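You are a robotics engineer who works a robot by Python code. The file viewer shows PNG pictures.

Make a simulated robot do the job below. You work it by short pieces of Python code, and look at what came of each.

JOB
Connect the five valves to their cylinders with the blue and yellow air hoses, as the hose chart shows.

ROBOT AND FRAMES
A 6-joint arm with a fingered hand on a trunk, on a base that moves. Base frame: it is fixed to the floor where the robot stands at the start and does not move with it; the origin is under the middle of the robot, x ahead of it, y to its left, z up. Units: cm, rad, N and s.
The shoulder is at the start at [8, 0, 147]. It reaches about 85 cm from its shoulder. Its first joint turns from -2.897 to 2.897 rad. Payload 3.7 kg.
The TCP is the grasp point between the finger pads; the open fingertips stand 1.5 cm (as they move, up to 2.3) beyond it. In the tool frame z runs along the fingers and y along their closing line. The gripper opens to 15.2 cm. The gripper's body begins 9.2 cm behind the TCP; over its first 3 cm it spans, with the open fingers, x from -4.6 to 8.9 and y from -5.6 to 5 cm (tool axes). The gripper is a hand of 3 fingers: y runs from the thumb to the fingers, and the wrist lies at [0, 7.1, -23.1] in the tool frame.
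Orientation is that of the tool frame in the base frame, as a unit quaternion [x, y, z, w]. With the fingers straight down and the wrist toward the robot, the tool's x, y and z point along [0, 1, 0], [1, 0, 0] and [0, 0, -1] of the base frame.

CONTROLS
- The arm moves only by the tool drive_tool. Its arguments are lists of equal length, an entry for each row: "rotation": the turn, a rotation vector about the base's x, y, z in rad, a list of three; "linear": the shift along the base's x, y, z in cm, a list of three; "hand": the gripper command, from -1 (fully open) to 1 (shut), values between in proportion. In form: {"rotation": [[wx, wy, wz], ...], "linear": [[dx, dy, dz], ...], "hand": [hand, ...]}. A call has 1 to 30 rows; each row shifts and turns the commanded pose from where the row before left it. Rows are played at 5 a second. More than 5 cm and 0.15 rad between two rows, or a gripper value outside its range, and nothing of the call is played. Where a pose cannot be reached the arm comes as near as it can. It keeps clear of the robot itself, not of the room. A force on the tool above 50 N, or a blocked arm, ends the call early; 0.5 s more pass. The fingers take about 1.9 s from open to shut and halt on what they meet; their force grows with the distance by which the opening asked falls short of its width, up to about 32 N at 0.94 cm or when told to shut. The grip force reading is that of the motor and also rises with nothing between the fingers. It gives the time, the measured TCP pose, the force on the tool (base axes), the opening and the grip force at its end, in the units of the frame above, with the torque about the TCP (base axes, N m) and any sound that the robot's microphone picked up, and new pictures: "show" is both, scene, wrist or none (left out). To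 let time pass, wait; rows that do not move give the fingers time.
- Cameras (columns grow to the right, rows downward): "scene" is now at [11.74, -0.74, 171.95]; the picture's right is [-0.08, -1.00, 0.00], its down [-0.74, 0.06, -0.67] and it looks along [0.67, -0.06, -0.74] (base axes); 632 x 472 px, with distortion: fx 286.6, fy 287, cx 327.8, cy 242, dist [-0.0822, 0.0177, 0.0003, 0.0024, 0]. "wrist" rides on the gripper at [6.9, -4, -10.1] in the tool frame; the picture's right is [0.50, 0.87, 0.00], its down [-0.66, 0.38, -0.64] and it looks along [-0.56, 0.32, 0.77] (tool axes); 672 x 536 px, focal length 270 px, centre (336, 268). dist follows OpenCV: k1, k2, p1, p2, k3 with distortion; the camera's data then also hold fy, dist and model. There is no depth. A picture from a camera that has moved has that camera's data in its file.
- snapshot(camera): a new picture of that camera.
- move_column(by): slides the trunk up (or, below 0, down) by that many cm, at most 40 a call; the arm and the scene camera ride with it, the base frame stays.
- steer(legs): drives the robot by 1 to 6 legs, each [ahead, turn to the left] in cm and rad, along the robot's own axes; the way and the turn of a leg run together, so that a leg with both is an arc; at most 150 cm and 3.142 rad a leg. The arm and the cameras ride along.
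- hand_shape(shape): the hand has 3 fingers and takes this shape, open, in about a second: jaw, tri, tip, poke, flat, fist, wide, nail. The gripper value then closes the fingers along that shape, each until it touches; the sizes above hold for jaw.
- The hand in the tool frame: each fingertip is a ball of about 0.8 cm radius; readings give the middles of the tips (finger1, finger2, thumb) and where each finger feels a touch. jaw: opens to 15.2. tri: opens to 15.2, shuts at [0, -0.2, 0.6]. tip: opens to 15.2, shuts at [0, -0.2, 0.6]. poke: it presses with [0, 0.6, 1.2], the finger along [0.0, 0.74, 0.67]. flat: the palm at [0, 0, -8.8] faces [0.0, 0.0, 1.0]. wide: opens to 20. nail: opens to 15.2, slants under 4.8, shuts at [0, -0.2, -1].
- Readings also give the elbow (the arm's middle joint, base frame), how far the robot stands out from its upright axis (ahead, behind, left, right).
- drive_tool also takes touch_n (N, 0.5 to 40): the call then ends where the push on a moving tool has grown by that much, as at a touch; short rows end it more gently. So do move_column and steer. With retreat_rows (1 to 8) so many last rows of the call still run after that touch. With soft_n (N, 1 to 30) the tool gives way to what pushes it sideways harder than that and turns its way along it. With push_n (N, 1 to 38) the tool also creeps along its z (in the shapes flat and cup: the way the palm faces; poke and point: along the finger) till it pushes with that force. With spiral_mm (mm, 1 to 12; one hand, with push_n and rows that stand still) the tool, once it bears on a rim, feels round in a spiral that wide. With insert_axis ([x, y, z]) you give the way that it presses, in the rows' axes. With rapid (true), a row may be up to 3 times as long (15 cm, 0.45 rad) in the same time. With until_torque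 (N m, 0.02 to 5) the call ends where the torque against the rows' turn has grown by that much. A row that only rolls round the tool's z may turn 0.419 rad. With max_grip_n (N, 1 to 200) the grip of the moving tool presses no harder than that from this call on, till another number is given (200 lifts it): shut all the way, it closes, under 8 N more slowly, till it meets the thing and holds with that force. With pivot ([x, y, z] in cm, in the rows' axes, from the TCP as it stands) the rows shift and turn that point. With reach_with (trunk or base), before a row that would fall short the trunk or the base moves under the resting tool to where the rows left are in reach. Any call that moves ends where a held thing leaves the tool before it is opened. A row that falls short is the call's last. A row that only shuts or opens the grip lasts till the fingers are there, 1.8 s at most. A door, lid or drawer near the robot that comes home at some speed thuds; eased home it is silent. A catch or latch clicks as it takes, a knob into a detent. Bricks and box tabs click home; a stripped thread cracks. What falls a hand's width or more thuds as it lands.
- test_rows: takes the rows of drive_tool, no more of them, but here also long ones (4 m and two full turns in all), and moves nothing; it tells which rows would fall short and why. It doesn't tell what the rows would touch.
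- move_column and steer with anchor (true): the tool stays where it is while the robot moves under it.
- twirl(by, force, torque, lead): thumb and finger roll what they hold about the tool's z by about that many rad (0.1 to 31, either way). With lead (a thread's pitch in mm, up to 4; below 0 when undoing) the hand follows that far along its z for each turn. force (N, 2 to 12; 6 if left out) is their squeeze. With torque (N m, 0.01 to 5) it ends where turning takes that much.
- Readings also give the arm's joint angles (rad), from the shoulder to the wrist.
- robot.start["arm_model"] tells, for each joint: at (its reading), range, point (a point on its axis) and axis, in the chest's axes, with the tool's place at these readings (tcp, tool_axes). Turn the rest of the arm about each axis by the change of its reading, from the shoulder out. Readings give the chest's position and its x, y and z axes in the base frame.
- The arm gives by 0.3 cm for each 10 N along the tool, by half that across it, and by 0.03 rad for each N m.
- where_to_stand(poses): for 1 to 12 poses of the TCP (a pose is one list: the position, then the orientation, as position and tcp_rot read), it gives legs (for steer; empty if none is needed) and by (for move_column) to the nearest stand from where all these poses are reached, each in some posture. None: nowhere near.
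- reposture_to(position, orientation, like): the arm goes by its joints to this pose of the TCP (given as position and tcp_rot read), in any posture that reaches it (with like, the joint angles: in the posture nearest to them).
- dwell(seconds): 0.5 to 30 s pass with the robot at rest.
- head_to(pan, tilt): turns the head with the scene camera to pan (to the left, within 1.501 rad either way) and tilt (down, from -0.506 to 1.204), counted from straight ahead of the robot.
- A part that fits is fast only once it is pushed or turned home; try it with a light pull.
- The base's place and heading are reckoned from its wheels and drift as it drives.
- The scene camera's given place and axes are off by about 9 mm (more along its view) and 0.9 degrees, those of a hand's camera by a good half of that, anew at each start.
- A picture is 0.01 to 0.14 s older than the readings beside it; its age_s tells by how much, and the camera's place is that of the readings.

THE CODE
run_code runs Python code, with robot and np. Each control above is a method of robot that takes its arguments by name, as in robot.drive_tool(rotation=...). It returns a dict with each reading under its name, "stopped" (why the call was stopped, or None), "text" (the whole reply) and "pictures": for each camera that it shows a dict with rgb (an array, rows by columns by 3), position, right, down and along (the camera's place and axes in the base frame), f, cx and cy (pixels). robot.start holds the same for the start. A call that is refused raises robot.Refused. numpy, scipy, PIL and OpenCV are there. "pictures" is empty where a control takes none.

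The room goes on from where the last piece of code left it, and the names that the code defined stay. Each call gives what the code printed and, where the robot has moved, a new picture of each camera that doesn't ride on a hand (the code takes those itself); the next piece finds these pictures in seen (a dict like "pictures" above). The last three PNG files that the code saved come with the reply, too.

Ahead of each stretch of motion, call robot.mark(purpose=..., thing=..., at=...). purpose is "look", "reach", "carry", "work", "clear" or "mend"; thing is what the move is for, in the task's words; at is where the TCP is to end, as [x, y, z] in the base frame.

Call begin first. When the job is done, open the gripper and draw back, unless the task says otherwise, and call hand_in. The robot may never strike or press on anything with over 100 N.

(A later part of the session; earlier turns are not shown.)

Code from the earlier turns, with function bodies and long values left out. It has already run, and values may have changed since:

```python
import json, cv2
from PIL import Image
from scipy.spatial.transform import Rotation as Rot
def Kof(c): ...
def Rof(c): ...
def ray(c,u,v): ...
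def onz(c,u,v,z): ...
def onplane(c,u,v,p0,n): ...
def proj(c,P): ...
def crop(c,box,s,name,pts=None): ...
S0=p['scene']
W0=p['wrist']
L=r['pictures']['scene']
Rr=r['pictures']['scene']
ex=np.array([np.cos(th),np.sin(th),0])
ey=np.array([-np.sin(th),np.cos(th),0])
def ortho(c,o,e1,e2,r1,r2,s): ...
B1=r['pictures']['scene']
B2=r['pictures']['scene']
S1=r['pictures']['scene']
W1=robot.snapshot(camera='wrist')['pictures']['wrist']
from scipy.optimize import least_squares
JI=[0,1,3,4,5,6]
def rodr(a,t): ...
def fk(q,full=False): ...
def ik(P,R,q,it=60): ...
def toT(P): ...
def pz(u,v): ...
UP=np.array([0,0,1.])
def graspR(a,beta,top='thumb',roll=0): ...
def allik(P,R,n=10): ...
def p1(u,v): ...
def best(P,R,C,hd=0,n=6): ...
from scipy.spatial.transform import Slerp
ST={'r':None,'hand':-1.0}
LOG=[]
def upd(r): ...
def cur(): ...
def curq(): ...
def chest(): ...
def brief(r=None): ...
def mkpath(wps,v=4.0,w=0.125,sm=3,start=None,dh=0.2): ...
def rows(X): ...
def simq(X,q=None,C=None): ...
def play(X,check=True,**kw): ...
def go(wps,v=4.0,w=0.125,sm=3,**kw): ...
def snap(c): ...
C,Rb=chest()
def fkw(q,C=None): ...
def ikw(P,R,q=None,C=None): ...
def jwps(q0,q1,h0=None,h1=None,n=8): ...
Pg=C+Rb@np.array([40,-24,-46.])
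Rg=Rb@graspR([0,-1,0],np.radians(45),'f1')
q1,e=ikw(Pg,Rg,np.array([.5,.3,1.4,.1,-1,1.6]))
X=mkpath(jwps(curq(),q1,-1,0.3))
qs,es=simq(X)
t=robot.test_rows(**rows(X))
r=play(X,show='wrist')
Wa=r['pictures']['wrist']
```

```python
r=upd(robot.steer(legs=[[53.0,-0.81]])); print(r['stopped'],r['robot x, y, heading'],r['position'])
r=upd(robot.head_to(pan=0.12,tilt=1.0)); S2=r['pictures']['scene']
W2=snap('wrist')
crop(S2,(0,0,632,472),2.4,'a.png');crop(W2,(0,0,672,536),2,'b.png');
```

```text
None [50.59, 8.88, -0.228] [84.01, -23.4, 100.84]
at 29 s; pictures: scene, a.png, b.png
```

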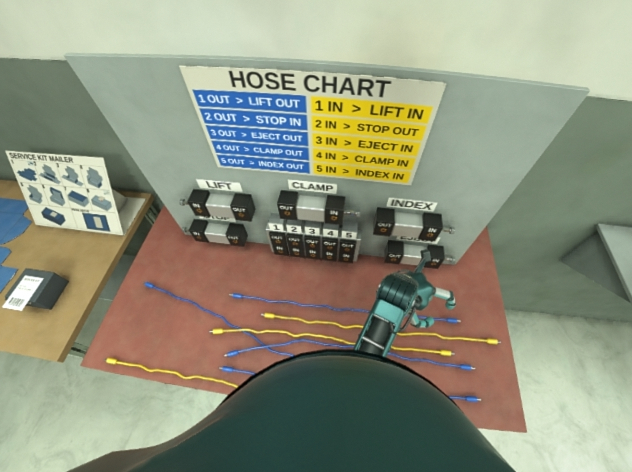

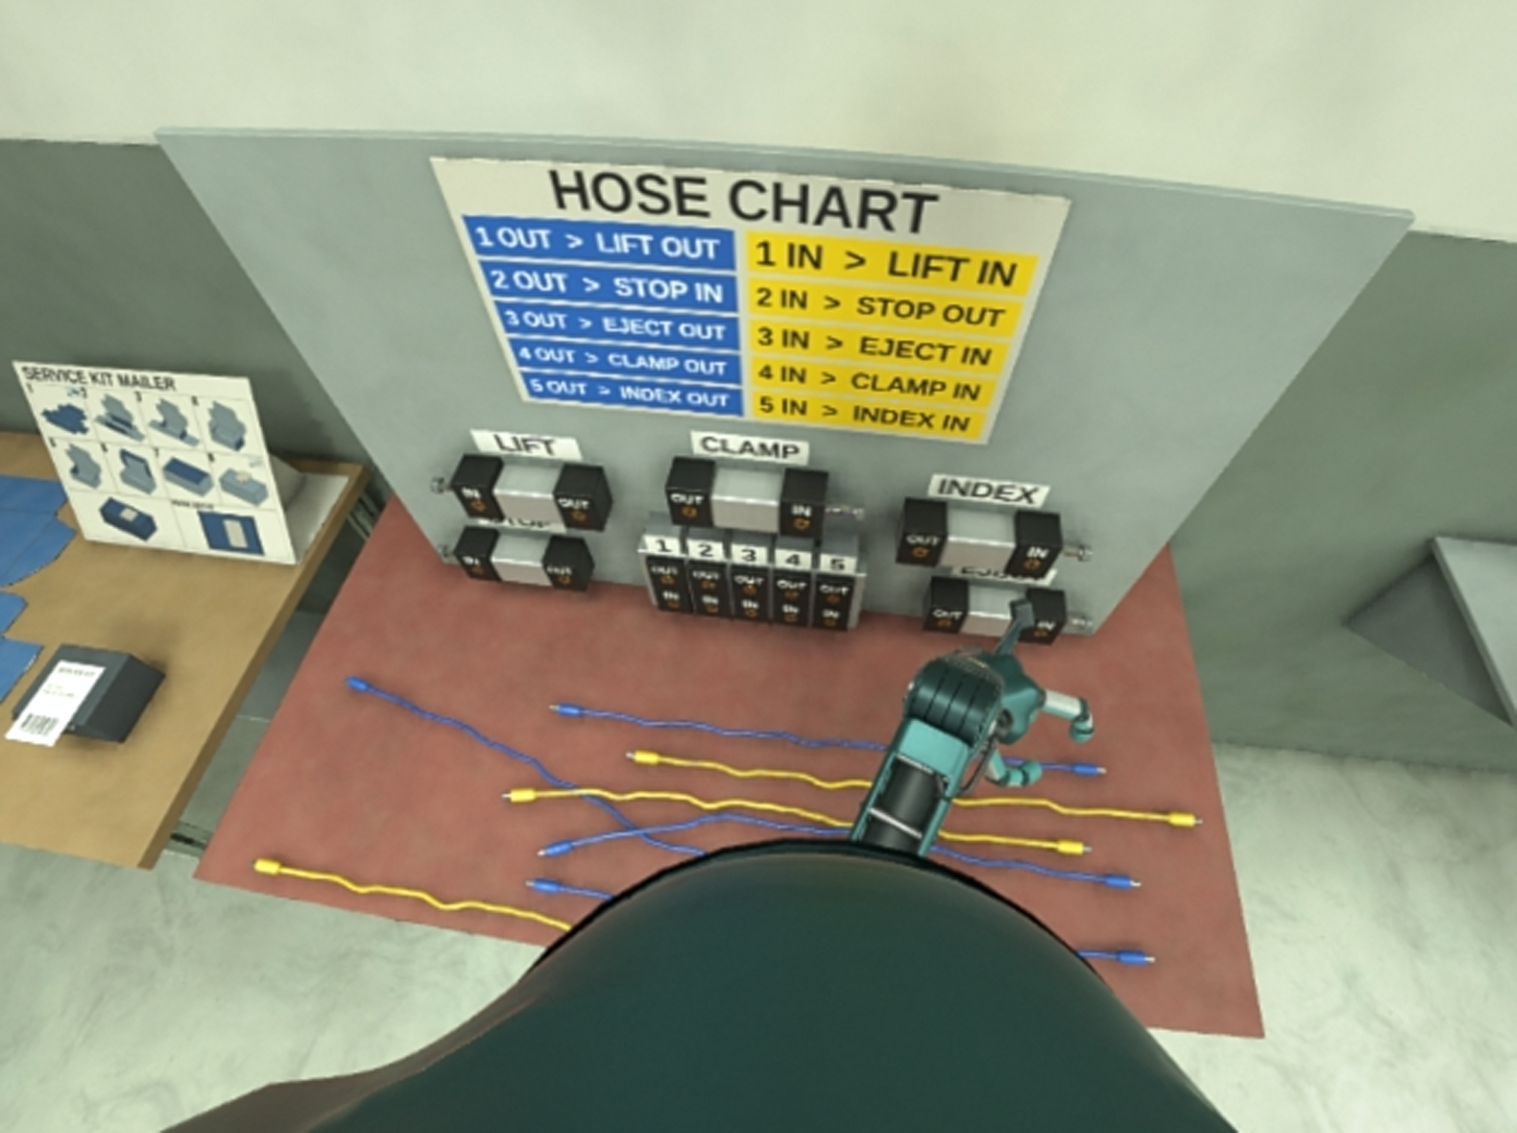

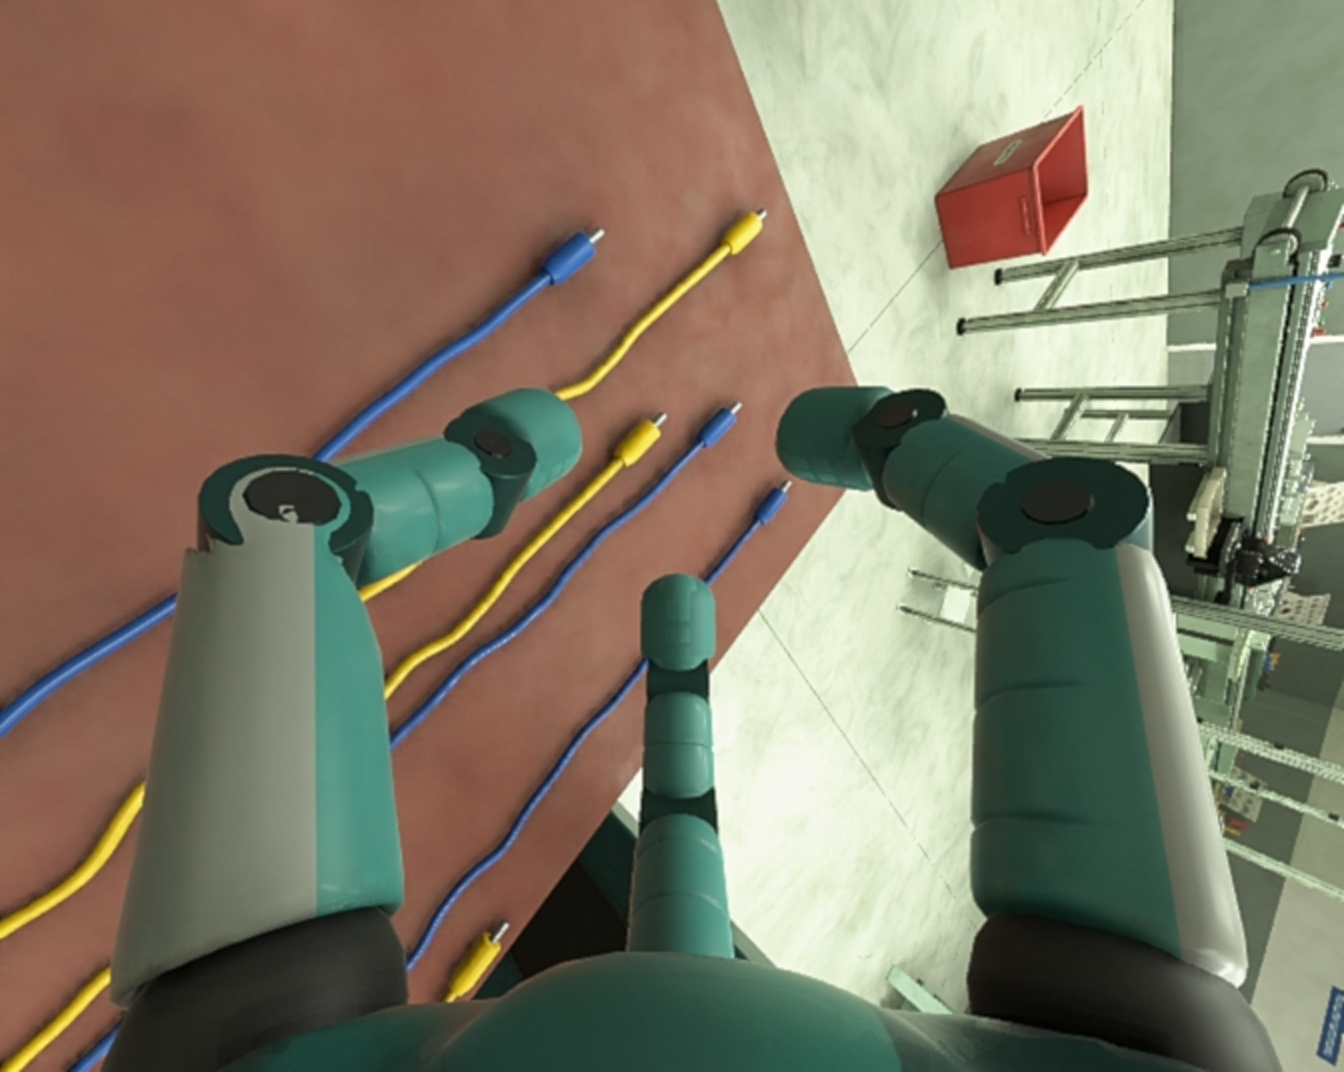

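```python
def tri(obs):
    A=np.zeros((3,3));b=np.zeros(3)
    for c,u,v in obs:
        d=ray(c,u,v);M=np.eye(3)-np.outer(d,d);A+=M;b+=M@np.array(c['position'])
    P=np.linalg.solve(A,b); return P,[np.linalg.norm(proj(c,P)[0]-[u,v]).round(1) for c,u,v in obs]
def h2(u,v,s=2): return ((u+.5)/s-.5,(v+.5)/s-.5)
for s,w in [((1184,820),(743,232)),((1072,847),(637,441)),((1118,880),(718,426)),((1134,957),(771,506)),((1086,768),(570,257))]:
    P,e=tri([(S2,*h2(*s,2.4)),(W2,*h2(*w))]); print(toT(P),e)
def toolcam(c,r=None):
    r=r or ST['r']; P=np.array(r['position']);R=Rot.from_quat(r['tcp_rot']).as_matrix()
    d=dict(c); d['position']=R.T@(c['position']-P)
    for k in('right','down','along'): d[k]=R.T@c[k]
    return d
T2=toolcam(W2); print({k:T2[k] for k in('position','right','down','along')})
ft=np.array(ST['r']['fingertips']); print(proj(T2,ft)*2)
crop(W2,(250,90,410,270),7,'a.png');
crop(W2,(80,170,600,480),2.8,'b.png',proj(T2,ft));
```

```text
[ 84.67 -27.12  82.77] [np.float64(2.3), np.float64(6.0)]
[ 79.74 -12.63  81.94] [np.float64(2.1), np.float64(4.8)]
[ 76.31 -17.91  82.57] [np.float64(2.7), np.float64(5.6)]
[ 67.72 -18.74  82.46] [np.float64(2.1), np.float64(3.7)]
[ 90.13 -15.12  82.76] [np.float64(2.3), np.float64(7.0)]
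{'position': array([ 6.86, -3.81, -9.94]), 'right': array([ 0.5 ,  0.87, -0.  ]), 'down': array([-0.66,  0.38, -0.65]), 'along': array([-0.56,  0.32,  0.76])}
[[798.05 440.41]
 [664.48 600.31]
 [529.75 438.71]]
at 29 s; pictures: a.png, b.png
```

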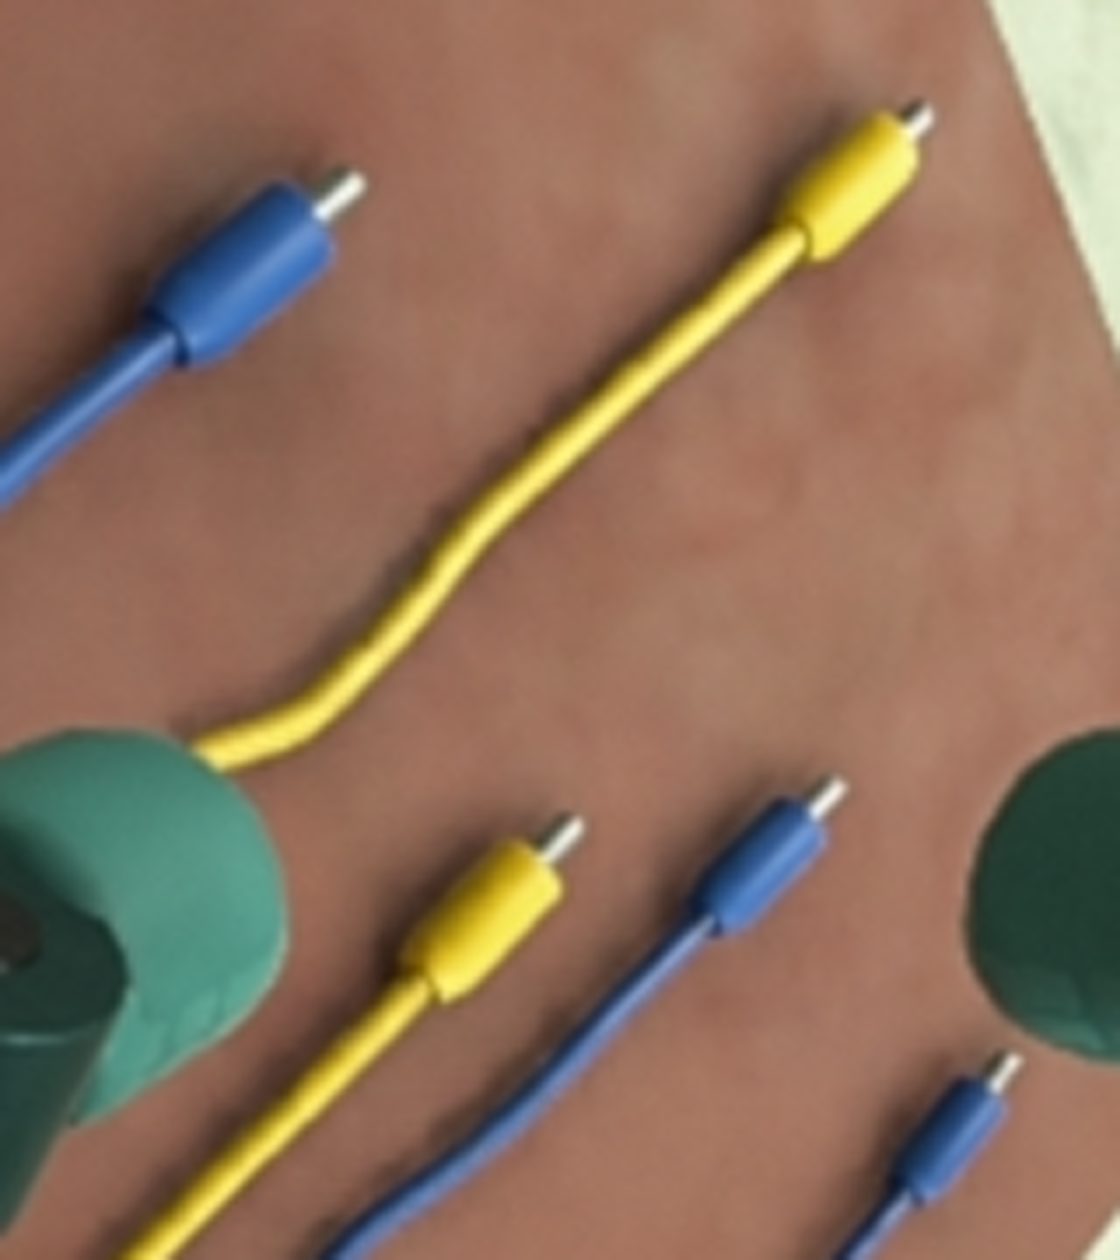

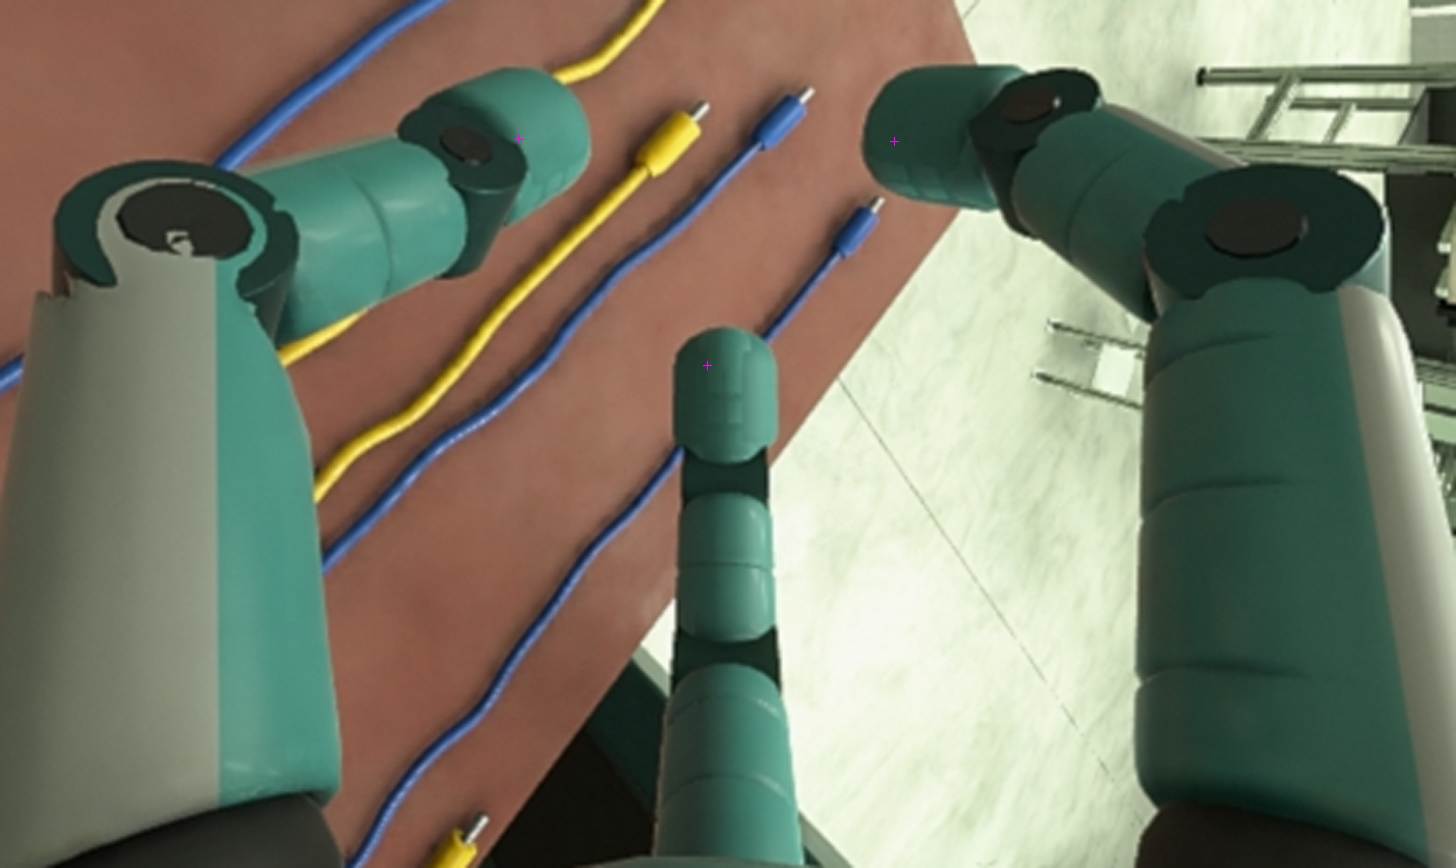

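```python
T0=toolcam(W0,robot.start)
e1=np.array([np.cos(np.pi/6),np.sin(np.pi/6),0]); n1=np.array([np.sin(np.pi/6),-np.cos(np.pi/6),0])
et=np.array([0,-1,0.]); nt=np.array([1,0,0.])
for nm,c,pts in [('half',T2,[((1055,501),e1,n1,1.1),((897,414),e1,n1,.85),((291,497),et,nt,1.1),((492,444),et,nt,.85)]),('open',T0,[((1174,497),e1,n1,1.1),((1107,343),e1,n1,.85),((198,491),et,nt,1.1),((254,342),et,nt,.85)])]:
    for uv,e,n,o in pts:
        P=onplane(c,*h2(*uv),n*o,n); print(nm,uv,round(P@e,2),round(P[2],2))
def h7(u,v): return (250+(u+.5)/7-.5,90+(v+.5)/7-.5)
for z in (81.5,82.5):
    A=[onz(W2,*h7(*q),z) for q in [(165,337),(305,215),(360,180),(200,245),(265,325)]]
    print(z,toT(np.array(A)),np.linalg.norm(A[1]-A[0]),np.linalg.norm(A[2]-A[1]))
    A=[onz(W2,*h7(*q),z) for q in [(420,985),(540,860),(578,820)]]
    print(z,toT(np.array(A)),np.linalg.norm(A[1]-A[0]),np.linalg.norm(A[2]-A[1]))
    d=np.linalg.norm(A[1]-W2['position']); print('dia',np.hypot(60,50)/7/270*d)
print('scene tri')
for a,b in [((100+1295/4,200+272/4),(1184,820)),((100+1146/4,200+294/4),(1072,847)),((100+122/4,200+302/4),(267,865)),((100+522/4,200+148/4),(570,710)),(pz(315,518),(478,507)),(pz(958,572),(1034,564)),(pz(639,685),(751,616)),(pz(557,512),(684,512))]:
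    P,e=tri([(S0,*a),(S2,*h2(*b,2.4))]); print(toT(P),e)
```

```text
half (1055, 501) 6.08 -4.74
half (897, 414) 5.22 -1.28
half (291, 497) 5.93 -4.52
half (492, 444) 4.12 -1.35
open (1174, 497) 6.91 -5.15
open (1107, 343) 8.14 -1.69
open (198, 491) 6.84 -4.96
open (254, 342) 8.09 -1.51
81.5 [[ 90.17 -14.77  81.5 ]
 [ 90.22 -18.1   81.5 ]
 [ 90.1  -19.35  81.5 ]
 [ 90.84 -16.18  81.5 ]
 [ 89.38 -16.39  81.5 ]] 3.330752322410593 1.2524754316755016
81.5 [[ 79.42 -11.7   81.5 ]
 [ 79.38 -15.18  81.5 ]
 [ 79.38 -16.33  81.5 ]] 3.482226381772735 1.1550692175889827
dia 1.497876161511404
82.5 [[ 90.3  -14.25  82.5 ]
 [ 90.35 -17.47  82.5 ]
 [ 90.23 -18.67  82.5 ]
 [ 90.94 -15.61  82.5 ]
 [ 89.53 -15.81  82.5 ]] 3.217035957698725 1.2097142356469865
82.5 [[ 79.91 -11.28  82.5 ]
 [ 79.88 -14.64  82.5 ]
 [ 79.87 -15.76  82.5 ]] 3.3633384889160336 1.115633600737192
dia 1.4467366544608269
scene tri
[ 83.77 -25.62  83.48] [np.float64(1.1), np.float64(1.5)]
[ 79.11 -11.14  83.28] [np.float64(0.9), np.float64(1.2)]
[63.76 89.32 81.65] [np.float64(0.8), np.float64(1.1)]
[89.52 55.74 82.26] [np.float64(1.1), np.float64(1.5)]
[105.62  66.19 105.31] [np.float64(1.2), np.float64(1.6)]
[104.26  -0.95 106.33] [np.float64(1.2), np.float64(1.7)]
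[104.52  32.46  87.2 ] [np.float64(1.1), np.float64(1.4)]
[105.38  39.23 108.42] [np.float64(0.6), np.float64(0.9)]
at 29 s; pictures: none, as the robot has not moved
```

```python
def fromT(p): return p[0]*ex+p[1]*ey+p[2]*UP
ppx2={'LIFT_IN':(478,507),'LIFT_OUT':(580,516),'STOP_IN':(478,572),'STOP_OUT':(565,580),'CLAMP_OUT':(684,512),'CLAMP_IN':(801,523),'INDEX_OUT':(921,552),'INDEX_IN':(1034,564),'EJECT_OUT':(945,624),'EJECT_IN':(1041,634),
'1OUT':(667,580),'2OUT':(708,585),'3OUT':(749,589),'4OUT':(792,594),'5OUT':(833,599),'1IN':(672,607),'2IN':(712,611),'3IN':(751,616),'4IN':(790,620),'5IN':(830,625)}
portsT={k:toT(onplane(S2,*h2(u,v,2.4),ex*104.5,ex)) for k,(u,v) in ppx2.items()}
for k in portsT: print(k,portsT[k])
endsT={k:toT(onz(S2,*h2(u,v,2.4),82.4)) for k,(u,v) in {'B1L':(570,710),'B1R':(1086,768),'Y1L':(647,757),'Y1R':(1184,820),'Y2L':(521,795),'Y2R':(1072,847),'B2L':(556,849),'B2R':(1118,880),'B3L':(358,685),'B4L':(546,886),'B4R':(1134,957),'Y3L':(267,865)}.items()}
print(endsT)
C,Rb=chest(); print(toT(C))
def sol(P,R,h,seeds=([0,.3,1.4,.5,-1.3,.8],)):
    Cc=np.array([C[0],C[1],h]); 
    for s in seeds:
        s=np.array(s,float); d=Rb.T@(P-Cc); s[0]=-np.arctan2(d[1],d[0]-8)
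        q,e=ikw(P,R,s,Cc)
        if e<.02: return q
    return None
for h in (132,138,144):
    print(h)
    for k in ('Y1R','Y1L','B1R','B1L'):
        a=ey if k[-1]=='L' else -ey
        print(k,sol(fromT(endsT[k]),graspR(a,np.radians(48),'f1'),h),sol(fromT(endsT[k])+5*UP,graspR(a,np.radians(48),'f1'),h))
    for k in ('3IN','3OUT','EJECT_IN','EJECT_OUT'):
        print(k,sol(fromT(portsT[k])-2.5*ex,graspR(ex,np.radians(58),'f1'),h))
```

```text
LIFT_IN [104.5   64.58 106.92]
LIFT_OUT [104.5   51.59 107.05]
STOP_IN [104.5   70.68  91.62]
STOP_OUT [104.5   57.69  91.99]
CLAMP_OUT [104.5   38.64 109.71]
CLAMP_IN [104.5   25.35 109.75]
INDEX_OUT [104.5   11.53 106.57]
INDEX_IN [104.5   -1.34 106.48]
EJECT_OUT [104.5    5.82  91.04]
EJECT_IN [104.5   -6.89  91.05]
1OUT [104.5   42.85  94.79]
2OUT [104.5   37.36  94.62]
3OUT [104.5   31.92  94.69]
4OUT [104.5   26.27  94.57]
5OUT [104.5   20.92  94.4 ]
1IN [104.5   43.19  87.76]
2IN [104.5   37.46  87.86]
3IN [104.5   31.97  87.64]
4IN [104.5   26.51  87.69]
5IN [104.5   20.95  87.49]
{'B1L': array([89.62, 55.22, 82.4 ]), 'B1R': array([ 89.93, -14.54,  82.4 ]), 'Y1L': array([84.54, 43.12, 82.4 ]), 'Y1R': array([ 84.32, -26.67,  82.4 ]), 'Y2L': array([77.34, 58.33, 82.4 ]), 'Y2R': array([ 79.49, -11.82,  82.4 ]), 'B2L': array([71.44, 51.83, 82.4 ]), 'B2R': array([ 76.09, -17.19,  82.4 ]), 'B3L': array([89.05, 87.26, 82.4 ]), 'B4L': array([67.03, 51.82, 82.4 ]), 'B4R': array([ 67.57, -18.15,  82.4 ]), 'Y3L': array([63.79, 88.41, 82.4 ])}
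[ 47.18  20.2  146.92]
132
Y1R [ 0.95  0.29  1.42  0.29 -1.04  1.35] [ 0.95  0.3   1.59  0.26 -1.22  1.41]
Y1L None None
B1R [ 0.61  0.15  1.62  0.03 -1.05  1.74] [ 0.61  0.17  1.78  0.03 -1.23  1.75]
B1L [-0.46  0.49  1.1   0.65 -1.93 -0.19] None
3IN [-0.19  0.01  1.89  0.5  -1.23  0.92]
3OUT [-0.19  0.07  2.09  0.48 -1.47  1.05]
EJECT_IN [ 0.85  0.45  1.38  0.86 -1.85  0.13]
EJECT_OUT [ 0.61  0.2   1.77  0.84 -1.77  0.38]
138
Y1R [ 0.95  0.31  1.16  0.34 -0.82  1.26] [ 0.95  0.29  1.38  0.3  -1.01  1.34]
Y1L [-0.23  0.21  1.31  0.55 -2.01 -0.45] None
B1R [ 0.61  0.16  1.38  0.04 -0.82  1.73] [ 0.61  0.15  1.58  0.03 -1.01  1.74]
B1L [-0.46  0.56  0.73  0.61 -1.69 -0.37] [-0.46  0.49  1.05  0.64 -1.9  -0.22]
3IN [-0.19 -0.01  1.67  0.56 -1.04  0.79]
3OUT [-0.19  0.01  1.92  0.5  -1.27  0.94]
EJECT_IN [ 0.85  0.45  1.16  0.82 -1.7  -0.04]
EJECT_OUT [ 0.61  0.17  1.58  0.82 -1.62  0.22]
144
Y1R [ 0.95  0.41  0.74  0.51 -0.53  1.05] [ 0.95  0.32  1.1   0.36 -0.77  1.24]
Y1L [-0.23  0.28  0.97  0.5  -1.77 -0.59] [-0.23  0.21  1.26  0.54 -1.97 -0.47]
B1R [ 0.61  0.22  1.05  0.05 -0.55  1.72] [ 0.61  0.17  1.33  0.04 -0.78  1.73]
B1L None [-0.46  0.59  0.64  0.6  -1.64 -0.41]
3IN [-0.19  0.02  1.41  0.66 -0.84  0.63]
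3OUT [-0.19 -0.01  1.71  0.55 -1.07  0.81]
EJECT_IN [ 0.85  0.51  0.83  0.82 -1.51 -0.25]
EJECT_OUT [ 0.61  0.18  1.34  0.83 -1.46  0.05]
at 29 s; pictures: none, as the robot has not moved
```

```python
TT={'thumb':np.array([0,-1,0.]),'f1':e1}
def hv(op): return 1-2*op/15.2
def pinch_tool(top,rho=1.79): return -0.5*rho*TT[top]+np.array([0,0,0.6])
def tcp_for(G,R,top,rho=1.79): return G-R@pinch_tool(top,rho)
VIEWS={}
def keep(name,c): VIEWS[name]=(c,{k:ST['r'][k] for k in('position','tcp_rot','fingertips','robot x, y, heading')}); return c
keep('W2',W2)
Rg=graspR(-ey,np.radians(48),'f1')
G=fromT([84.7,-26.6,82.5])
robot.mark(purpose="reach",thing="yellow air hose, right plug",at=tcp_for(G,Rg,'f1').tolist())
upd(robot.move_column(by=-6)); brief()
Pg=tcp_for(G+5.5*UP+2.5*ey,Rg,'f1')
r=go([(Pg,Rg,hv(3.2))],show='wrist'); brief(); print(Pg)
W3=keep('W3',r['pictures']['wrist']); crop(W3,(0,0,672,536),2,'a.png',proj(W3,[G]));
```

```text
t 30.4 stop None P [83.87, -23.5, 94.99] F [-0.1, -0.1, -0.1] w 5.34 ff 0.1 q [0.374, -0.038, 0.0, 2.007, -0.096, -1.285, 1.997] chest z 141.05
   fingertips [[2.97, 1.68, 0.58], [-3.0, 1.64, 0.57], [0.03, -3.5, 0.6]]
t 32.4 stop None P [77.04, -42.97, 88.91] F [0.7, 0.3, 0.3] w 3.14 ff 0.0 q [0.902, 0.243, 0.0, 1.391, 0.267, -0.962, 1.386] chest z 141.05
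   fingertips [[2.15, 1.25, 0.66], [-2.0, 1.19, 0.55], [-0.04, -2.55, 0.62]]
   joints allow a turn about the tool's z of [0.873, -4.887]
[ 76.94 -42.92  89.07]
at 32 s; pictures: scene, a.png
```

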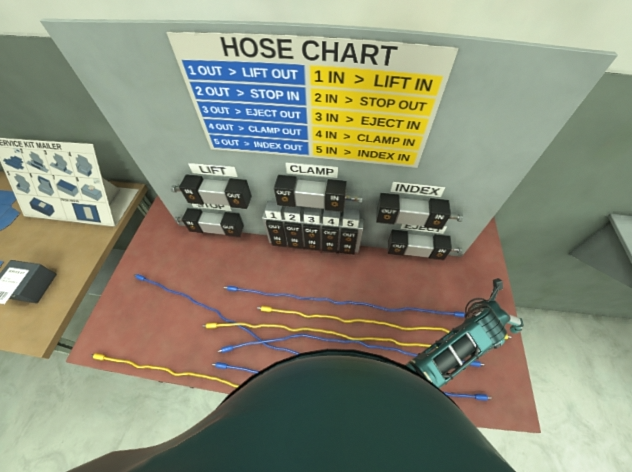

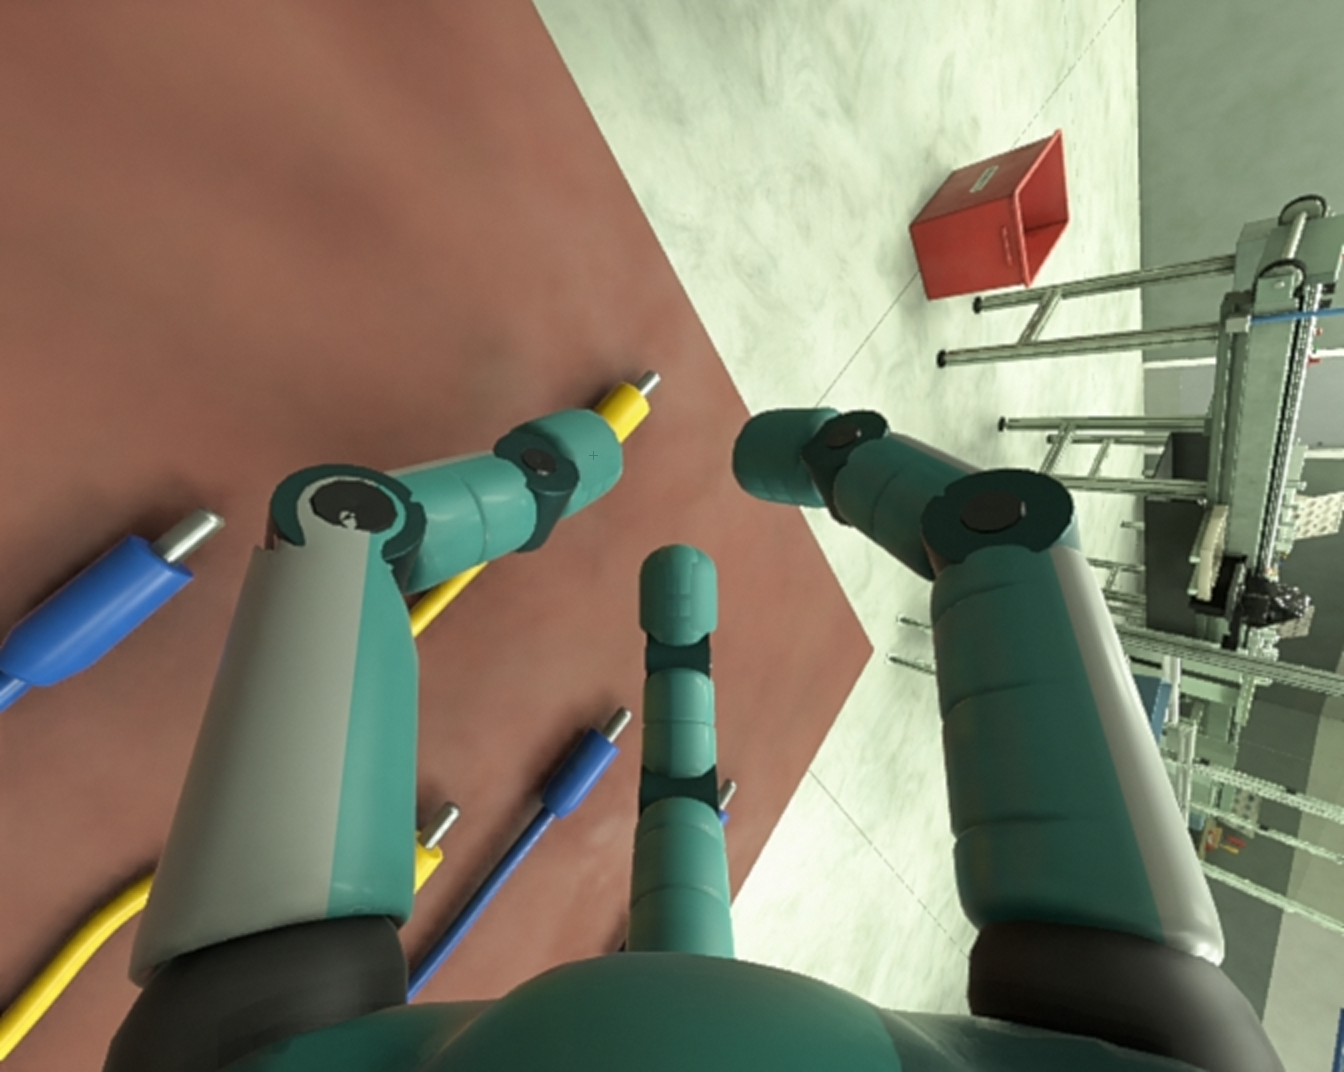

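```python
VIEWS['W0']=(W0,{k:robot.start[k] for k in('position','tcp_rot','fingertips','robot x, y, heading')})
def tealcont(c):
    a=c['rgb'].astype(float); m=((a[...,2]-a[...,0]>2)&(a[...,1]>a[...,2]-3)&(a[...,1]-a[...,0]>10)).astype(np.uint8)
    m=cv2.morphologyEx(m,cv2.MORPH_OPEN,np.ones((3,3),np.uint8))
    m4=cv2.resize(cv2.GaussianBlur(m.astype(np.float32),(0,0),.8),None,fx=4,fy=4,interpolation=cv2.INTER_LINEAR)>.5
    cs,_=cv2.findContours(m4.astype(np.uint8),cv2.RETR_EXTERNAL,cv2.CHAIN_APPROX_NONE)
    return (np.vstack([k[:,0] for k in cs if len(k)>200])+.5)/4-.5
TC0=toolcam(W2,VIEWS['W2'][1]); print(toolcam(W3,VIEWS['W3'][1])['position'],toolcam(W0,VIEWS['W0'][1])['position'])
def corr(c,x):
    # x: mount correction in camera axes (rotvec, shift)
    d=dict(c); R=Rof(c); R2=R@Rot.from_rotvec(x[:3]).as_matrix()
    d['position']=np.array(c['position'])+R@x[3:6]; d['right'],d['down'],d['along']=R2.T; return d
SIL=[]
ims=[]
for nm,tipdirs in [('W0',[(1095,300,-100),(676,705,-90),(268,300,-80)]),('W2',[(825,435,180),(678,610,-90),(535,435,-25)]),('W3',[(780,455,175),(678,583,-90),(577,455,-20)])]:
    c,rr=VIEWS[nm]; ct=tealcont(c); a=crop(c,(0,0,672,536),2,None)
    for i,(u,v,ang) in enumerate(tipdirs):
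        d=ct-np.array(h2(u,v)); dv=np.array([np.cos(np.radians(ang)),np.sin(np.radians(ang))]); n=np.linalg.norm(d,axis=1)
        s=ct[(n<(36 if i!=1 else 26))&(d@dv>0.1*n)][::8]
        SIL.append((nm,i,s))
        for q in s: cv2.circle(a,(int(q[0]*2+.5),int(q[1]*2+.5)),1,(255,0,0),-1)
    ims.append(a[240:760,150:1250] if nm=='W0' else a[360:680,150:1250])
Image.fromarray(np.vstack(ims)).save('a.png')
crop(W3,(270,170,350,240),12,'b.png');crop(W3,(0,230,380,460),4,'c.png');
```

```text
[ 6.96 -4.   -9.88] [ 6.8  -3.97 -9.93]
at 32 s; pictures: a.png, b.png, c.png
```

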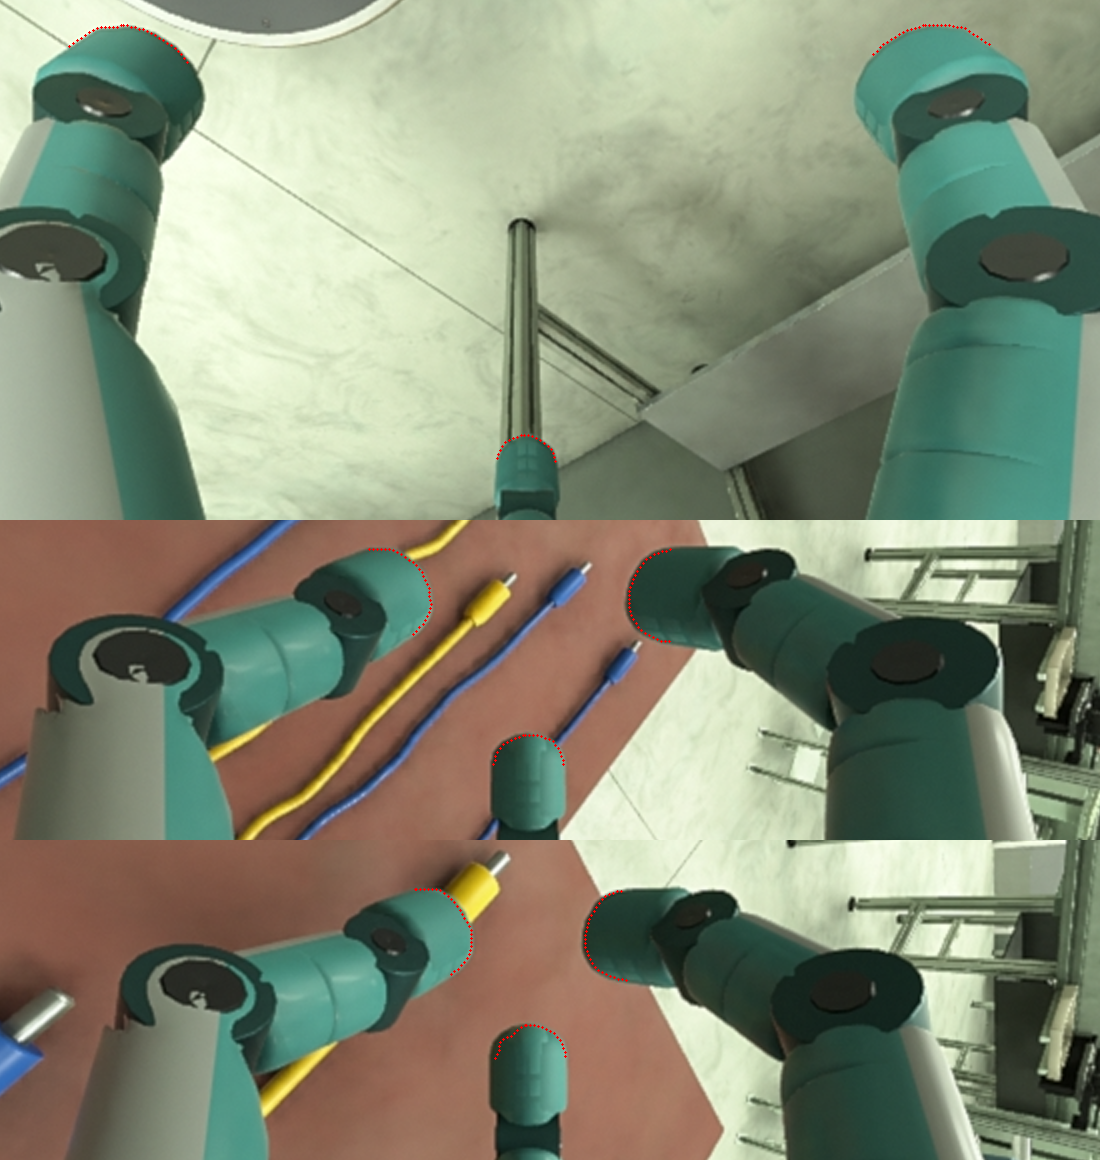

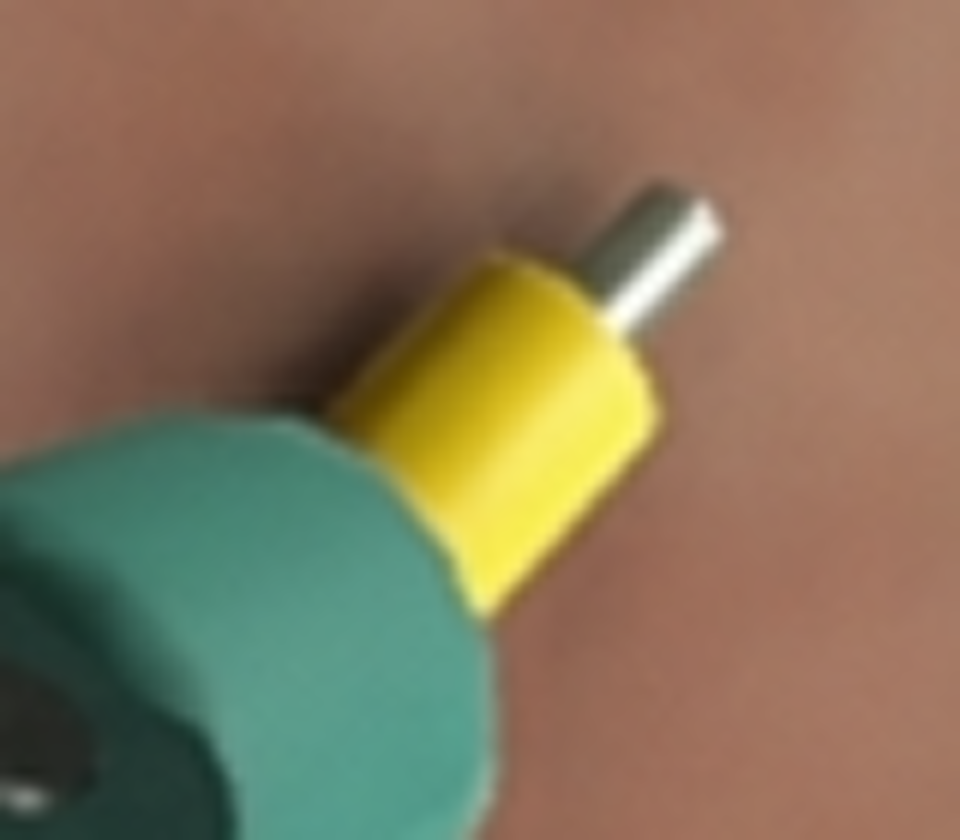

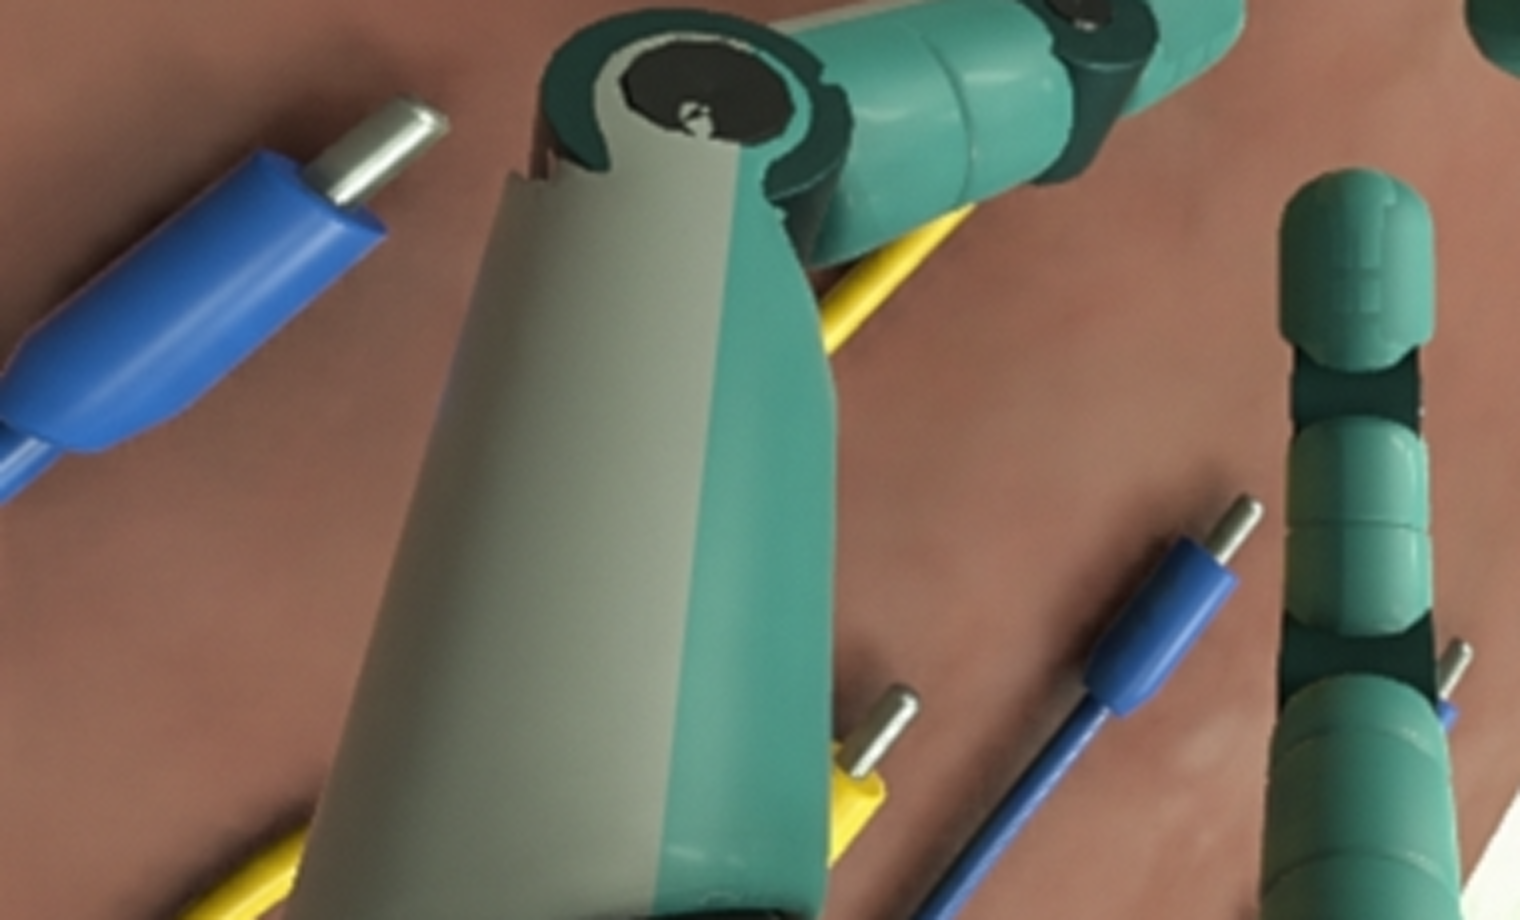

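```python
for c in (W0,W1,Wa,W2,W3): print(c['position'],np.round(c['right'],4).tolist(),np.round(c['along'],4).tolist(),c['f'])
print([ (l['position'][2],l['chest position'][2]) for l in LOG])
print(S0['position'],L['position'],Rr['position'],B1['position'],B2['position'],S1['position'],S2['position'])
w=snap('wrist'); print(w['position'])
rr=robot.snapshot(camera='wrist'); print(rr.keys())
```

```text
[29.01  6.77 89.79] [0.8668, 0.4985, 0.0022] [0.3224, -0.5571, -0.7654] 269.6
[20.46 21.49 89.81] [0.4573, 0.8893, 0.0002] [0.5731, -0.2945, -0.7647] 269.6
[ 49.82   8.92 110.69] [-0.0856, -0.7826, 0.6165] [-0.3004, -0.5698, -0.765] 269.6
[ 91.49 -20.87 110.79] [-0.6233, -0.4825, 0.6153] [-0.6179, -0.1783, -0.7658] 269.6
[ 84.87 -40.11  98.53] [-0.6217, -0.4498, 0.6412] [-0.6227, -0.2127, -0.753] 269.6
[(79.74, 146.94), (100.87, 146.94), (100.84, 146.84), (100.94, 146.92), (94.99, 141.05), (88.91, 141.05)]
[ 11.74  -0.74 171.95] [  6.58   9.22 174.09] [  5.64  -9.53 174.09] [ -6.31  -9.13 174.09] [-11.03   1.18 174.09] [ 11.13   2.7  171.79] [ 61.1    7.39 170.56]
[ 84.87 -40.11  98.53]
dict_keys(['stopped', 'text', 'taken', 'pictures'])
at 32 s; pictures: none, as the robot has not moved
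```

```python
VIEWS['Wa']=(Wa,{k:LOG[1][k] for k in('position','tcp_rot','fingertips','robot x, y, heading')})
tcs=[toolcam(*VIEWS[k]) for k in ('W0','Wa','W2','W3')]
print([t['position'] for t in tcs])
OFF=np.mean([t['position'] for t in tcs],0); RCT=Rot.from_matrix([Rof(t) for t in tcs]).mean().as_matrix(); print(OFF,RCT)
def toolpose(c):
    R=Rot.from_matrix(Rof(c)).as_matrix()@RCT.T; return np.array(c['position'])-R@OFF,R
def tcam(c):
    d=dict(c); d['position']=OFF; d['right'],d['down'],d['along']=RCT.T; return d
def z4(u,v): return (0+(u+.5)/4-.5,230+(v+.5)/4-.5)
def z12(u,v): return (270+(u+.5)/12-.5,170+(v+.5)/12-.5)
OBS={'Y1R':[('W2',h7(921,113)),('W3',z12(688,215))],'B1R':[('W2',h7(355,181)),('W3',z4(420,113))],'Y2R':[('W2',h7(572,824)),('W3',z4(904,697))],'B2R':[('W2',h7(836,787)),('W3',z4(1250,505))],'B4R':[('W2',h7(1011,1062)),('W3',z4(1461,649))]}
def raysn(c,uv):
    q=np.c_[(uv[:,0]-c['cx'])/c['f'],(uv[:,1]-c['cy'])/c['f'],np.ones(len(uv))]@Rof(c).T; return q/np.linalg.norm(q,axis=1)[:,None]
FD=np.array([e1,[-e1[0],e1[1],0],et])
RHO={'W0':8.4,'W2':3.46,'W3':2.42}
def silres(x,rad):
    out=[]
    for nm,i,s in SIL:
        c=corr(tcam(VIEWS[nm][0]),x); ctr=FD[i]*RHO[nm]+[0,0,.6]-c['position']; d=np.linalg.norm(ctr)
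        out.append((np.arccos(raysn(c,s)@ctr/d)-np.arcsin(rad/d))*270/np.sqrt(len(s))*1.7)
    return np.concatenate(out)
def res(v):
    x=v[:6]; out=[x[:3]/.006,x[3:]/.35,silres(x,v[6])/1.0]
    for j,k in enumerate(OBS):
        P=np.r_[v[8+2*j:10+2*j],v[7]]
        for nm,uv in OBS[k]: out.append((proj(corr(VIEWS[nm][0],x),P)[0]-uv)/.6)
    return np.concatenate(out)
v0=np.r_[np.zeros(6),.8,82.4,np.concatenate([onz(W3,*OBS[k][1][1],82.4)[:2] for k in OBS])]
s=least_squares(res,v0); v=s.x; print(v[:3]*57.3,v[3:8],s.cost); print(np.sqrt(np.diag(np.linalg.inv(s.jac.T@s.jac)))[:8]*np.r_[[57.3]*3,[1]*5])
print(res(v)[-20:]*.6); XM=v[:6].copy()
print(corr(tcam(W3),XM)['position'])
for j,k in enumerate(OBS): print(k,toT(np.r_[v[8+2*j:10+2*j],v[7]]))
print(toolpose(W3)[0],ST['r']['position'])
```

```text
[array([ 6.8 , -3.97, -9.93]), array([  6.82,  -3.94, -10.01]), array([ 6.86, -3.81, -9.94]), array([ 6.96, -4.  , -9.88])]
[ 6.86 -3.93 -9.94] [[ 0.5  -0.66 -0.56]
 [ 0.87  0.38  0.32]
 [-0.   -0.64  0.77]]
[ 0.34 -0.38 -0.25] [-0.08  0.14  0.55  0.89 82.22] 28.42427565419605
[0.13 0.14 0.11 0.04 0.03 0.05 0.01 0.09]
[ 0.47 -0.18 -0.2   0.12 -0.83  0.14  0.21 -0.1  -0.09  0.05  0.02 -0.03 -0.23 -0.33  0.19  0.19 -0.17 -0.52  0.27  0.34]
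[ 6.42 -3.77 -9.61]
Y1R [ 84.98 -30.29  82.22]
B1R [ 90.29 -18.23  82.22]
Y2R [ 80.   -15.4   82.22]
B2R [ 76.43 -20.97  82.22]
B4R [ 68.17 -21.68  82.22]
[ 77.15 -43.1   88.9 ] [77.04, -42.97, 88.91]
at 32 s; pictures: none, as the robot has not moved
```

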